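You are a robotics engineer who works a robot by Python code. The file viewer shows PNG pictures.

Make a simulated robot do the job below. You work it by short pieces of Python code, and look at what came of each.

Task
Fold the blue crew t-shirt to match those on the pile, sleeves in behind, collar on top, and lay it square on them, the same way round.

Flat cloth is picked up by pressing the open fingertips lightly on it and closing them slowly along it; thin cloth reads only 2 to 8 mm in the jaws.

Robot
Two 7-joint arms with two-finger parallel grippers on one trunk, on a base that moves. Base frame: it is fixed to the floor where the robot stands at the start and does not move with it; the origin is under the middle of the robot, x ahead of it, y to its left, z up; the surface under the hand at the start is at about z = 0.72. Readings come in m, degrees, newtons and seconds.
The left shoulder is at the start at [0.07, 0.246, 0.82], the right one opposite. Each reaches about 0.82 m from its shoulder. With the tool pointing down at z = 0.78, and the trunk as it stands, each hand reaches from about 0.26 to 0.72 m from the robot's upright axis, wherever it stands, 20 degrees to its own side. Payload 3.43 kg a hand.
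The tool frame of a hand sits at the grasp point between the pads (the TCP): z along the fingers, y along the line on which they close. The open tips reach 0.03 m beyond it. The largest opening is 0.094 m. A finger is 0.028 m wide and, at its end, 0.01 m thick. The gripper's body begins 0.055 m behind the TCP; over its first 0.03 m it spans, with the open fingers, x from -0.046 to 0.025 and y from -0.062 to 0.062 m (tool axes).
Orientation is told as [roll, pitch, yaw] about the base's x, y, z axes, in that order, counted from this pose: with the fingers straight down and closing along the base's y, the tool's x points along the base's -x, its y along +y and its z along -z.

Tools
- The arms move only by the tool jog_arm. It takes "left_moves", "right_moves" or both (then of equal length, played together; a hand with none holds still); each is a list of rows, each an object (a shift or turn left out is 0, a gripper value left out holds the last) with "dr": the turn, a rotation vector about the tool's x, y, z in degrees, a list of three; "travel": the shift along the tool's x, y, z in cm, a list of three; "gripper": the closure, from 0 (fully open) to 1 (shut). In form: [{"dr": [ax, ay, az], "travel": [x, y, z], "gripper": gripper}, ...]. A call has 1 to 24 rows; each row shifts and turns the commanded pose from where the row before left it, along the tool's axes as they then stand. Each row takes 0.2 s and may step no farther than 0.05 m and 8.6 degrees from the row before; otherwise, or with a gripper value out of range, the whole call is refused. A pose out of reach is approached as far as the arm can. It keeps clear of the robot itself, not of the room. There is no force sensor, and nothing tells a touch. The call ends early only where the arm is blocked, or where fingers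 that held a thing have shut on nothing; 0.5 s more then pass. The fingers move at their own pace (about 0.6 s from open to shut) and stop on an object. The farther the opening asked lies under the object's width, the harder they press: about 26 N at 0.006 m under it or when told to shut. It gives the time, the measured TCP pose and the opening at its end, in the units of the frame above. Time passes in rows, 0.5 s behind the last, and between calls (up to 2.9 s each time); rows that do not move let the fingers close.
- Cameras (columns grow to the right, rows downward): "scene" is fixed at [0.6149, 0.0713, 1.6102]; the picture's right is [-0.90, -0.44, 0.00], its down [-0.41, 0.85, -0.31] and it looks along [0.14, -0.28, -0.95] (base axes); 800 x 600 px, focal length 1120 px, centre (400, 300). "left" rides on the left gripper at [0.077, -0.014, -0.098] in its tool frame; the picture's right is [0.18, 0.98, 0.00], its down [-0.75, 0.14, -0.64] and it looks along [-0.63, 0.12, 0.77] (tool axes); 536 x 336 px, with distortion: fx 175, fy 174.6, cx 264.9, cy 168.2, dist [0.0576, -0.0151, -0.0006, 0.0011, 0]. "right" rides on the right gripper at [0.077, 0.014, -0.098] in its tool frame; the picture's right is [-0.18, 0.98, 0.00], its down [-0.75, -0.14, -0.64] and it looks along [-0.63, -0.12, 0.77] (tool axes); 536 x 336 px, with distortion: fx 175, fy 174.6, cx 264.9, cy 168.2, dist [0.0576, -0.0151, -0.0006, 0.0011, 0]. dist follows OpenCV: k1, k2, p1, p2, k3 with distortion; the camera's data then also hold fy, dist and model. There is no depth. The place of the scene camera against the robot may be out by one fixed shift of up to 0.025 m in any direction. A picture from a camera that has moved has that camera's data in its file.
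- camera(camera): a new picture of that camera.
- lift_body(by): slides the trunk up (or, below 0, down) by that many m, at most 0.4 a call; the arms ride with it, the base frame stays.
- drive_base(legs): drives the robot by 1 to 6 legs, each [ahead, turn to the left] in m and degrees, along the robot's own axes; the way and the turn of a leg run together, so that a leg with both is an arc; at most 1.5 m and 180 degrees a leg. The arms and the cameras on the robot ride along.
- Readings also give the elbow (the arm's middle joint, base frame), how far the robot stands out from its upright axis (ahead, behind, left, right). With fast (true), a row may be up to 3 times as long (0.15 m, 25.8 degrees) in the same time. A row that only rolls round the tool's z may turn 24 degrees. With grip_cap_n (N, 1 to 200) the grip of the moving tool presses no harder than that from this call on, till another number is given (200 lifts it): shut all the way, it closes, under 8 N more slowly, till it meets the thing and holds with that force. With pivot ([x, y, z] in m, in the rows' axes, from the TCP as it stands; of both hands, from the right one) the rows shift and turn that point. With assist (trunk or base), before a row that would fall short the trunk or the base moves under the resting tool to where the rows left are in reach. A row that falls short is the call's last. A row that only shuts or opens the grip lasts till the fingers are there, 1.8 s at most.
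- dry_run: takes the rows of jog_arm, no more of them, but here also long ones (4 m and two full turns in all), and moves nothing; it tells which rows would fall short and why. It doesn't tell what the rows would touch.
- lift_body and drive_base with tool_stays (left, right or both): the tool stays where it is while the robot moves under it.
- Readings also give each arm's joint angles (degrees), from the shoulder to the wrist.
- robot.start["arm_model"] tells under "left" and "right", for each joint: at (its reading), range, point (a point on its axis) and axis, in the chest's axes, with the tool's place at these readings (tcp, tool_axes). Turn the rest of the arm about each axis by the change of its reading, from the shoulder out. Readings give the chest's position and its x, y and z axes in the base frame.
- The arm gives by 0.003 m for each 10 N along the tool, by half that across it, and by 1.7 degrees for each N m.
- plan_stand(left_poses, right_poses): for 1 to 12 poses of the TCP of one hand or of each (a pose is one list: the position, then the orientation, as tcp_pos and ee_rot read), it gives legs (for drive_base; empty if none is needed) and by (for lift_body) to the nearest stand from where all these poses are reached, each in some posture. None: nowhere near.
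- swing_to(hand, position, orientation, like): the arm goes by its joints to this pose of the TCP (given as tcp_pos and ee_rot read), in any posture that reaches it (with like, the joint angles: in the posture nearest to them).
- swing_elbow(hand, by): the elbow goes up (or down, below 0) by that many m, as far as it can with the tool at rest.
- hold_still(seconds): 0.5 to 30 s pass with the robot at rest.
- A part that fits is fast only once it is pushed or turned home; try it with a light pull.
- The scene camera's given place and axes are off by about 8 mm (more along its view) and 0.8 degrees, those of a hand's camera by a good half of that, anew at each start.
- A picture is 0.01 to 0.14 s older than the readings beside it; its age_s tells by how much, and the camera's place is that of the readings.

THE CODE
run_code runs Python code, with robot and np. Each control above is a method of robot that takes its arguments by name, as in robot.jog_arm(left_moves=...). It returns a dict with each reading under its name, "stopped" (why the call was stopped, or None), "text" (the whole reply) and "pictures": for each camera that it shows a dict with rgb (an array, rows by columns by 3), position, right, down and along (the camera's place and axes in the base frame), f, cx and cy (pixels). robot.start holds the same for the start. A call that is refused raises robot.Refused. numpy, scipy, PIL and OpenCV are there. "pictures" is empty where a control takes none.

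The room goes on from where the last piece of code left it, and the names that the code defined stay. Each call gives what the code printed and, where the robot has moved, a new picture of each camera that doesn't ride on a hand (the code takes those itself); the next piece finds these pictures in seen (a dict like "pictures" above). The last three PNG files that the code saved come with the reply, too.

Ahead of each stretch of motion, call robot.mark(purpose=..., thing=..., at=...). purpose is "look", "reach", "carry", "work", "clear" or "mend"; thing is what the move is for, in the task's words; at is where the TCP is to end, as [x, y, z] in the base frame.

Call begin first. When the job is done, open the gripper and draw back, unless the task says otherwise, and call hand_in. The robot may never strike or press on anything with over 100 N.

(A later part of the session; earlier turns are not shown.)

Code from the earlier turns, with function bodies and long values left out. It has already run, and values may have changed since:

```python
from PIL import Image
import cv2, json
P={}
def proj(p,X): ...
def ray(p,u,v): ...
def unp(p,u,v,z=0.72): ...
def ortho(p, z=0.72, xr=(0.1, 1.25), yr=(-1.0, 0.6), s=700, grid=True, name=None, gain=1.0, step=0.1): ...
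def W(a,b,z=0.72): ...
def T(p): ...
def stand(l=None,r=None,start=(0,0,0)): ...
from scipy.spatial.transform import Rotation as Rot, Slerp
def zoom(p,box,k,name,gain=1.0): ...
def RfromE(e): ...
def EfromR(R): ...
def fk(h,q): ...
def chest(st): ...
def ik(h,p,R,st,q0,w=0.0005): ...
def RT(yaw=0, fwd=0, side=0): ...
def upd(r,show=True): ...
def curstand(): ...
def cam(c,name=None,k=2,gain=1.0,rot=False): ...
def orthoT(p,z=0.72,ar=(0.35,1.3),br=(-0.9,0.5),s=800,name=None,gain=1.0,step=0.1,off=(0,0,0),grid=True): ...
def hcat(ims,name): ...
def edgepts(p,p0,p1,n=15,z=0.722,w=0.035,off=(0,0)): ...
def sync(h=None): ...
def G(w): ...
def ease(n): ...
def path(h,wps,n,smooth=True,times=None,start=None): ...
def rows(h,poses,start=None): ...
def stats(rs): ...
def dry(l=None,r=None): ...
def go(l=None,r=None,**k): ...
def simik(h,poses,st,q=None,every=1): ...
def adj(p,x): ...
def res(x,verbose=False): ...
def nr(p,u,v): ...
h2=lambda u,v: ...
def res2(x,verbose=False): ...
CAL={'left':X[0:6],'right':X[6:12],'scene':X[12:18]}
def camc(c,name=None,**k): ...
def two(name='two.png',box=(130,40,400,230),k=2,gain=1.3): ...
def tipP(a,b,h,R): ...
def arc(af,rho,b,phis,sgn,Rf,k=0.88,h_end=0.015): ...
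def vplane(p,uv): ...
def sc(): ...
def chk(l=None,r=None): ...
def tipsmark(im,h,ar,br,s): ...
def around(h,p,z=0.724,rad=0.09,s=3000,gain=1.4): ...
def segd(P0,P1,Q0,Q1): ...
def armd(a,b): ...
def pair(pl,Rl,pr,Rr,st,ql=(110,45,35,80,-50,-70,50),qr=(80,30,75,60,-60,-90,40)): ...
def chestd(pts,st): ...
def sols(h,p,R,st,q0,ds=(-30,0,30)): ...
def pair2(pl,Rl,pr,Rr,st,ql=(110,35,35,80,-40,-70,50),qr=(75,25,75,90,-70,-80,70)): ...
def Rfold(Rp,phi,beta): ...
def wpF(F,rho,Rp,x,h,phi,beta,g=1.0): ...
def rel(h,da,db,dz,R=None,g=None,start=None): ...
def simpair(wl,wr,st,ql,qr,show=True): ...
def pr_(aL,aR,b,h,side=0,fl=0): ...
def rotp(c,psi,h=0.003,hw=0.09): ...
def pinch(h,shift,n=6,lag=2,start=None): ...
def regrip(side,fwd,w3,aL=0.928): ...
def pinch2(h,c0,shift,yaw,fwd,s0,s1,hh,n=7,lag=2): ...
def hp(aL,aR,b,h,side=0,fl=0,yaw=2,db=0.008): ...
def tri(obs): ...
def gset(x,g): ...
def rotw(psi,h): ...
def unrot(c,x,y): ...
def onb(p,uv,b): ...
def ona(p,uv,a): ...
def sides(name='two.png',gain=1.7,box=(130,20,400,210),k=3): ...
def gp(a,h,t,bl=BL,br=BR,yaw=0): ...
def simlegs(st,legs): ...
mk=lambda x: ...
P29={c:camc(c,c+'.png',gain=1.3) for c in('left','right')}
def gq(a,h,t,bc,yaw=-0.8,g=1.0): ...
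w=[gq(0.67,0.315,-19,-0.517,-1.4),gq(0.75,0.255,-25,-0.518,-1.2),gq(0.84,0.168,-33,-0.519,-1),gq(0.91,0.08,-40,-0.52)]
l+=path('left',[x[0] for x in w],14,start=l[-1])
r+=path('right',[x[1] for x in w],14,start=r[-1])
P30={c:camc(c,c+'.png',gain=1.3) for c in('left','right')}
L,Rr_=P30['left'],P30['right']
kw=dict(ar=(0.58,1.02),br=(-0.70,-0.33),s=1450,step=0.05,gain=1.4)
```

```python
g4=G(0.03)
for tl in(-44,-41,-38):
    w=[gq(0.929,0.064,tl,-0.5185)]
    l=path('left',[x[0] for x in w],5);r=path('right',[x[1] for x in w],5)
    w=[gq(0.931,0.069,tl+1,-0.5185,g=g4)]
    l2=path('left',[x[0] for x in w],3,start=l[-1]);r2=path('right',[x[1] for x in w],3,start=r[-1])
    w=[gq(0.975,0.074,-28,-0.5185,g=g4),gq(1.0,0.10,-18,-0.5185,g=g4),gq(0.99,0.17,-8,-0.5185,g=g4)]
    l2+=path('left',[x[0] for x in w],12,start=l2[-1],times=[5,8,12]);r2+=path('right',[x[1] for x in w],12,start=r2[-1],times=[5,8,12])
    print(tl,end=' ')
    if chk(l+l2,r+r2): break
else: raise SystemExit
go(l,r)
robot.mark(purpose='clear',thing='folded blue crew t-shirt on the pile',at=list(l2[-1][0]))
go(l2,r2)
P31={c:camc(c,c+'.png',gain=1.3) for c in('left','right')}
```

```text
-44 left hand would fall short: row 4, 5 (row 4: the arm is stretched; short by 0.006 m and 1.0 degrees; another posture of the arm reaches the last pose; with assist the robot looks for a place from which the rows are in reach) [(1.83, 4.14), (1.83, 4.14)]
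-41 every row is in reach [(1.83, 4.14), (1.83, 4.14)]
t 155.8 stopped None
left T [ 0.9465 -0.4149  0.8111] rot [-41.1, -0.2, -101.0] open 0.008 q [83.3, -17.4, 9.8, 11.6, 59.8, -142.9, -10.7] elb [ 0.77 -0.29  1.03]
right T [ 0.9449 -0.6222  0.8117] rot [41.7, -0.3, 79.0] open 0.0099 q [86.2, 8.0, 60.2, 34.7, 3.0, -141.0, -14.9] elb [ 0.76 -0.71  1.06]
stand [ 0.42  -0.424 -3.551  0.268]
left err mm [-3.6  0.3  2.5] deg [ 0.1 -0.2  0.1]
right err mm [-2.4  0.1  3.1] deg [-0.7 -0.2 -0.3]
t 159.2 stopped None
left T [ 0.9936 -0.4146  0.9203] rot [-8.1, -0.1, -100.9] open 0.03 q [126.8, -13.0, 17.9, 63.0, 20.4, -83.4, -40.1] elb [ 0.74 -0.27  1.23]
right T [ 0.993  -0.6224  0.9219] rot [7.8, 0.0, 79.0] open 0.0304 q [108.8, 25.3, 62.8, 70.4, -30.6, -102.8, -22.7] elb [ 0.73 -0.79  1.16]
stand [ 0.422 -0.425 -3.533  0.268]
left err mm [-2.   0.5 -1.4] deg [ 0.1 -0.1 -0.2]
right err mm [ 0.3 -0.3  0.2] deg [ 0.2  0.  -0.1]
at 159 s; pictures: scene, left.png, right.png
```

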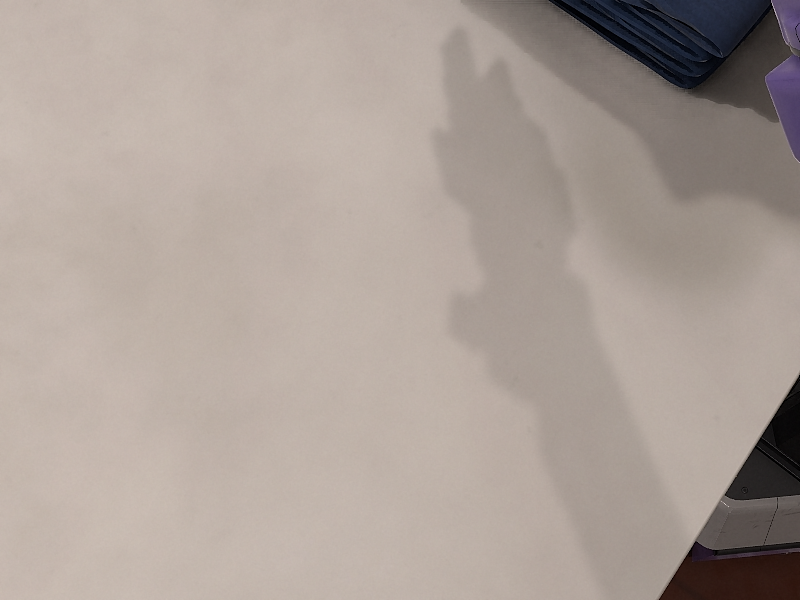

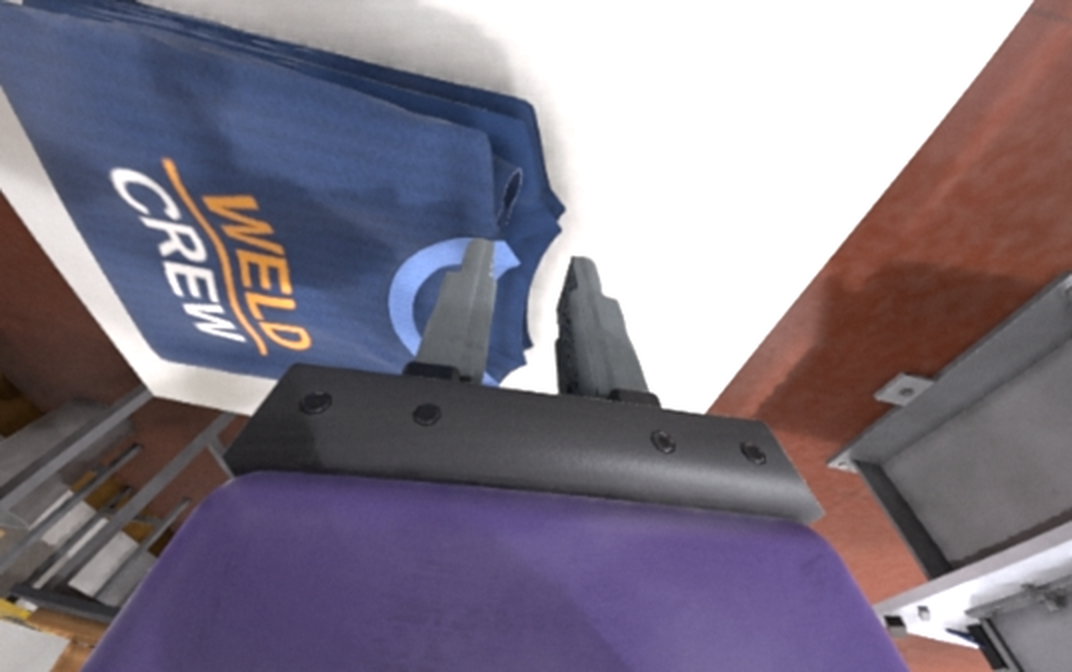

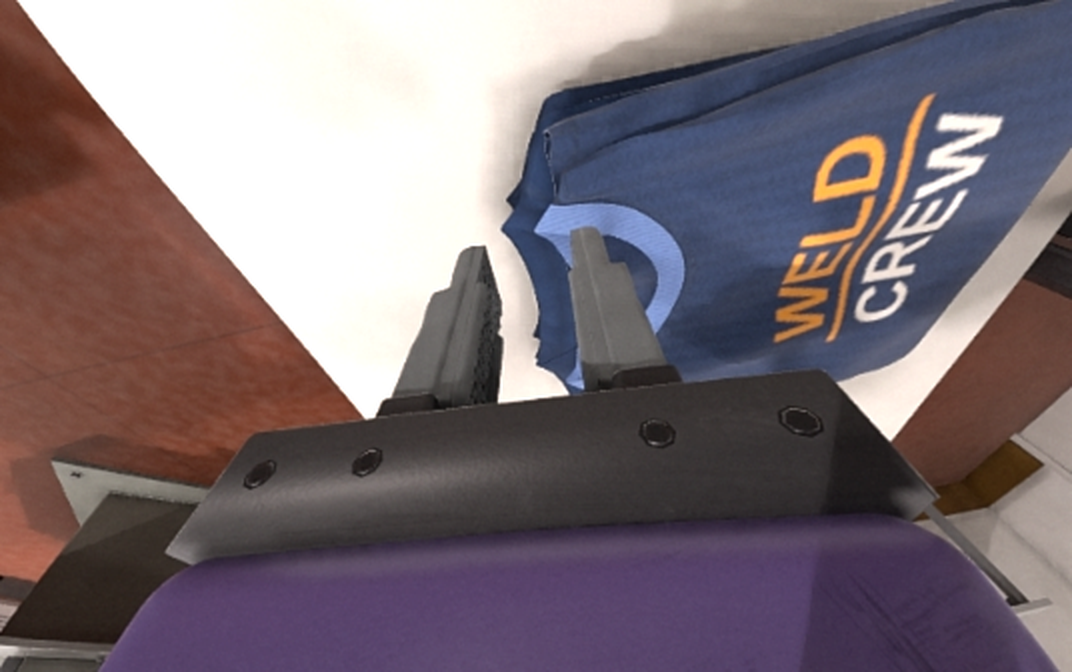

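```python
robot.mark(purpose='clear',thing='folded blue crew t-shirt on the pile',at=list(W(0.80,-0.385,1.13)))
sync()
l=path('left',[(W(0.80,-0.385,1.13),RT(-90,0),0.0)],10);r=path('right',[(W(0.80,-0.645,1.13),RT(90,0),0.0)],10)
assert chk(l,r)
go(l,r)
P32={c:camc(c,c+'.png',gain=1.3) for c in('left','right')}
kw=dict(ar=(0.58,1.03),br=(-0.70,-0.33),s=1450,step=0.05,gain=1.4)
hcat([orthoT(P32['left'],z=0.785,**kw),orthoT(P32['right'],z=0.785,**kw)],'a.png')
```

```text
every row is in reach [(3.56, 1.01), (3.53, 0.97)]
t 161.9 stopped None
left T [ 0.8018 -0.3839  1.1297] rot [-0.2, -0.1, -100.6] open 0.0939 q [169.6, 15.1, 43.9, 106.0, 9.3, -92.6, -12.1] elb [ 0.58 -0.13  1.36]
right T [ 0.802  -0.6452  1.13  ] rot [0.3, -0.1, 79.3] open 0.0939 q [149.0, 50.8, 63.4, 111.8, -8.0, -121.1, 3.5] elb [ 0.58 -0.89  1.26]
stand [ 0.423 -0.425 -3.533  0.268]
left err mm [ 1.8  1.1 -0.3] deg [ 0.2 -0.1  0.3]
right err mm [ 2.  -0.2  0. ] deg [-0.3 -0.1  0.4]
at 162 s; pictures: scene, left.png, right.png, a.png
```

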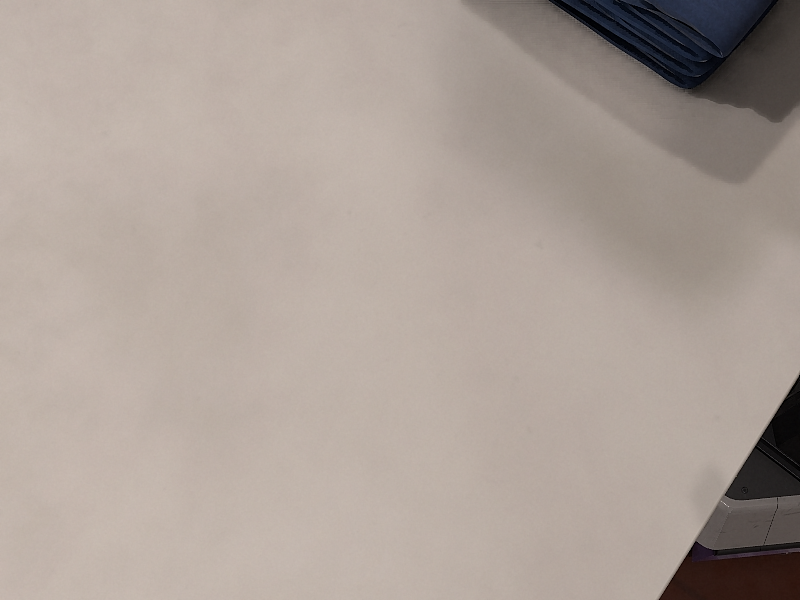

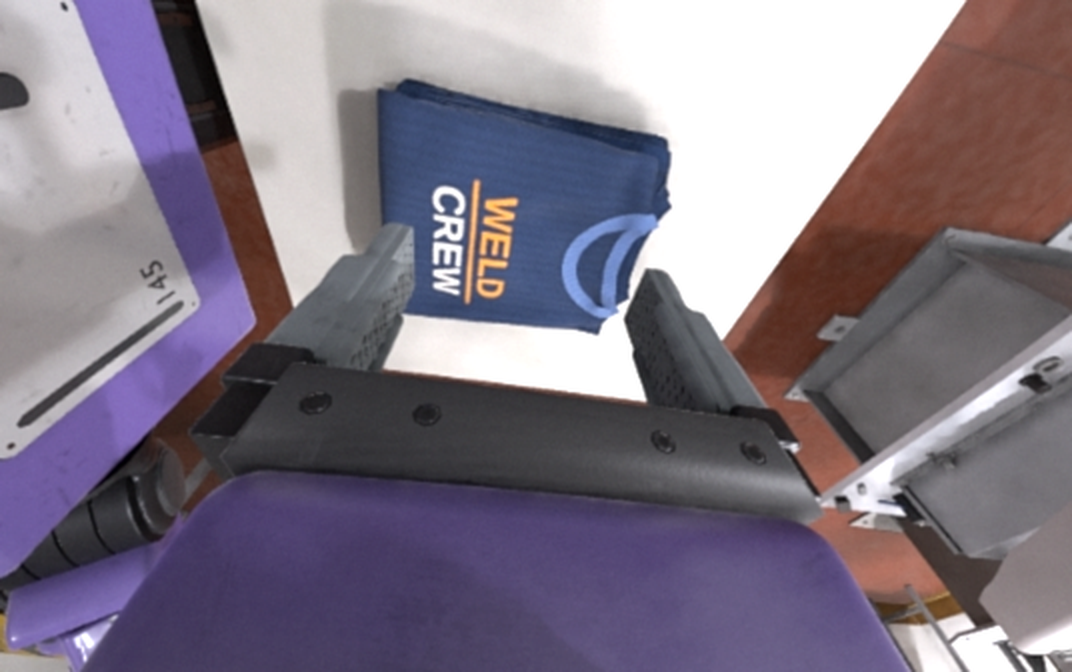

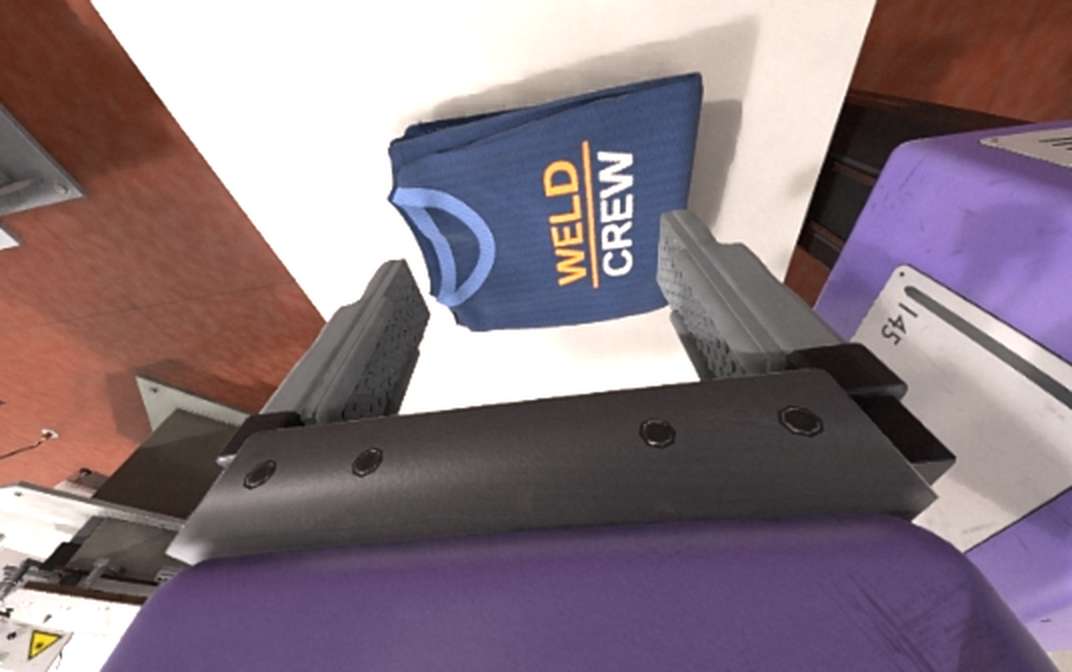

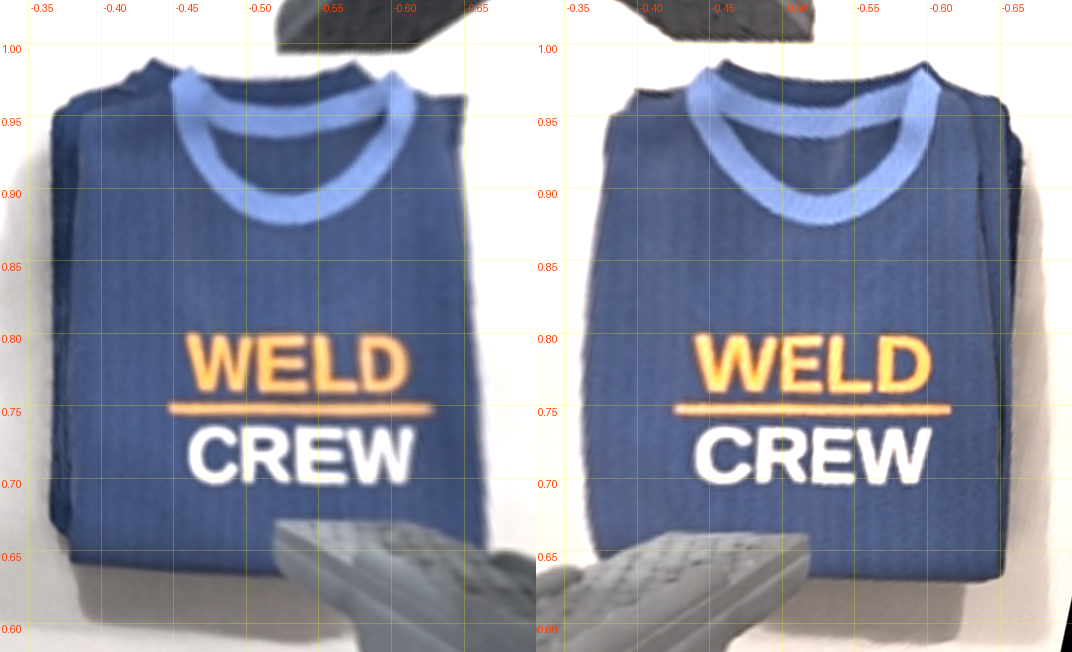

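```python
L,Rr_=P32['left'],P32['right']
print('neck L',tri([(L,h2(657,222)),(Rr_,h2(437,299))]),'neck R',tri([(L,h2(615,312)),(Rr_,h2(393,197))]))
print('line L',tri([(L,h2(477,181)),(Rr_,h2(596,287))]),'line R',tri([(L,h2(468,304)),(Rr_,h2(586,142))]))
print('near L',T(unp(L,*h2(378,90),0.79)).round(3),'near R',T(unp(Rr_,*h2(701,74),0.785)).round(3),'far L',T(unp(L,*h2(656,157),0.775)).round(3),'far R',T(unp(Rr_,*h2(389,147),0.78)).round(3))
print('pile foot then/now',T(unp(adj(P['scene'],CAL['scene']),692,91,0.728)).round(3),T(unp(sc(),688,89,0.728)).round(3))
q={c:camc(c) for c in('left','right')}
print([float(np.abs(cv2.GaussianBlur(q[c]['rgb'],(5,5),0).astype(float)-cv2.GaussianBlur(P32[c]['rgb'],(5,5),0))[30:170,185:350].mean().round(2)) for c in q])
hcat([Image.fromarray(np.clip(q[c]['rgb'][25:180,175:365]*1.5,0,255).astype(np.uint8)).resize((760,620),Image.LANCZOS).rotate(90*s,expand=True) for c,s in(('left',1),('right',-1))],'a.png')
zoom(camc('scene'),(540,0,800,130),4,'b.png',2.2)
```

```text
neck L (array([ 0.9787, -0.4537,  0.7918]), [0.1, 0.1]) neck R (array([ 0.9772, -0.6003,  0.7883]), [1.3, 1.3])
line L (array([ 0.7504, -0.4404,  0.8074]), [0.8, 0.8]) line R (array([ 0.7498, -0.618 ,  0.8005]), [1.8, 1.8])
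near L [ 0.645 -0.379  0.79 ] near R [ 0.632 -0.65   0.785] far L [ 0.952 -0.387  0.775] far R [ 0.962 -0.649  0.78 ]
pile foot then/now [ 0.651 -0.368  0.728] [ 0.654 -0.368  0.728]
[4.39, 18.26]
at 162 s; pictures: a.png, b.png
```

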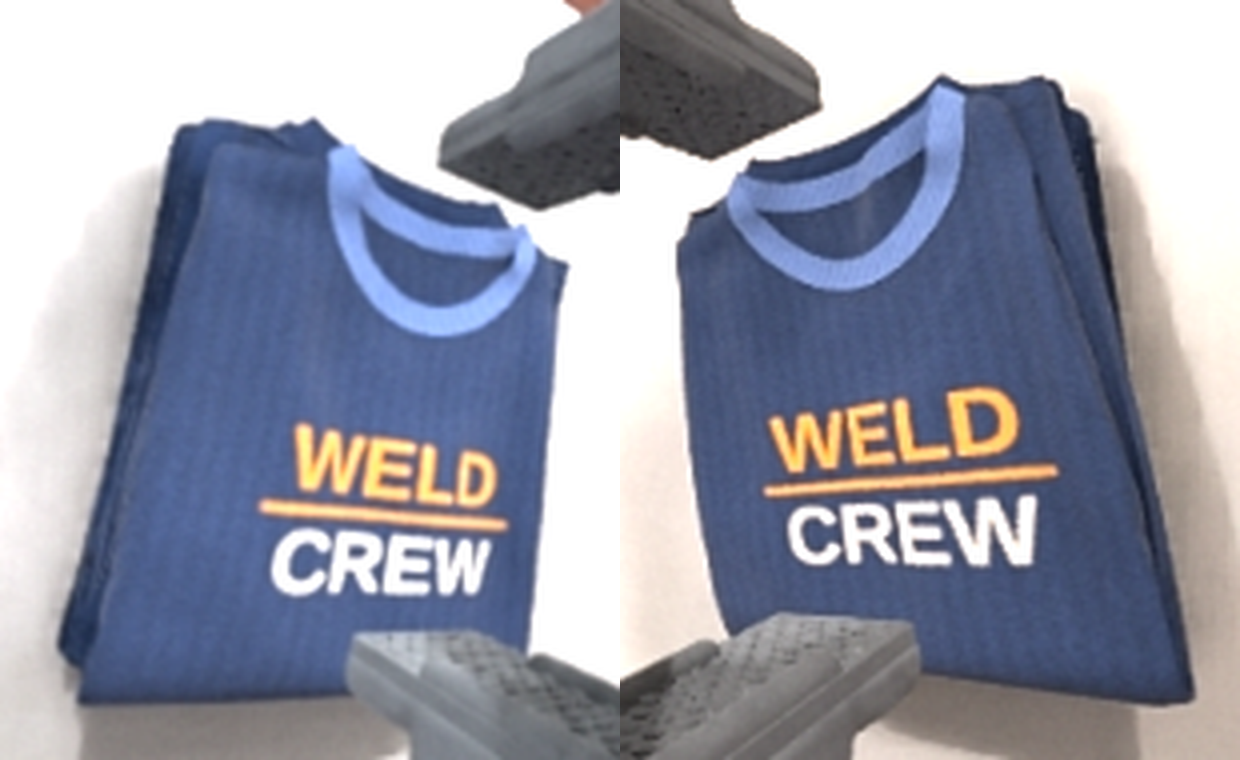

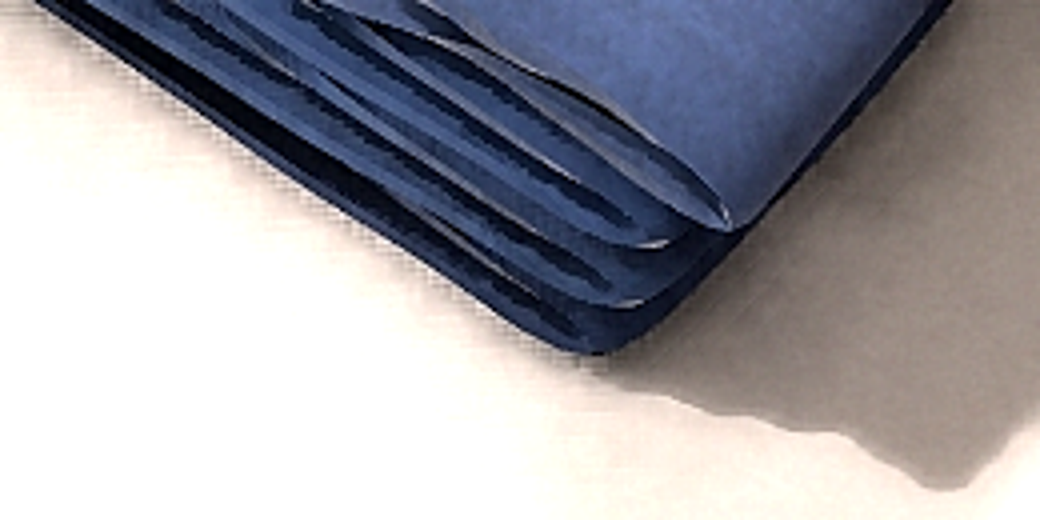

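Request:
hand_in()

```text
Handed in.
```

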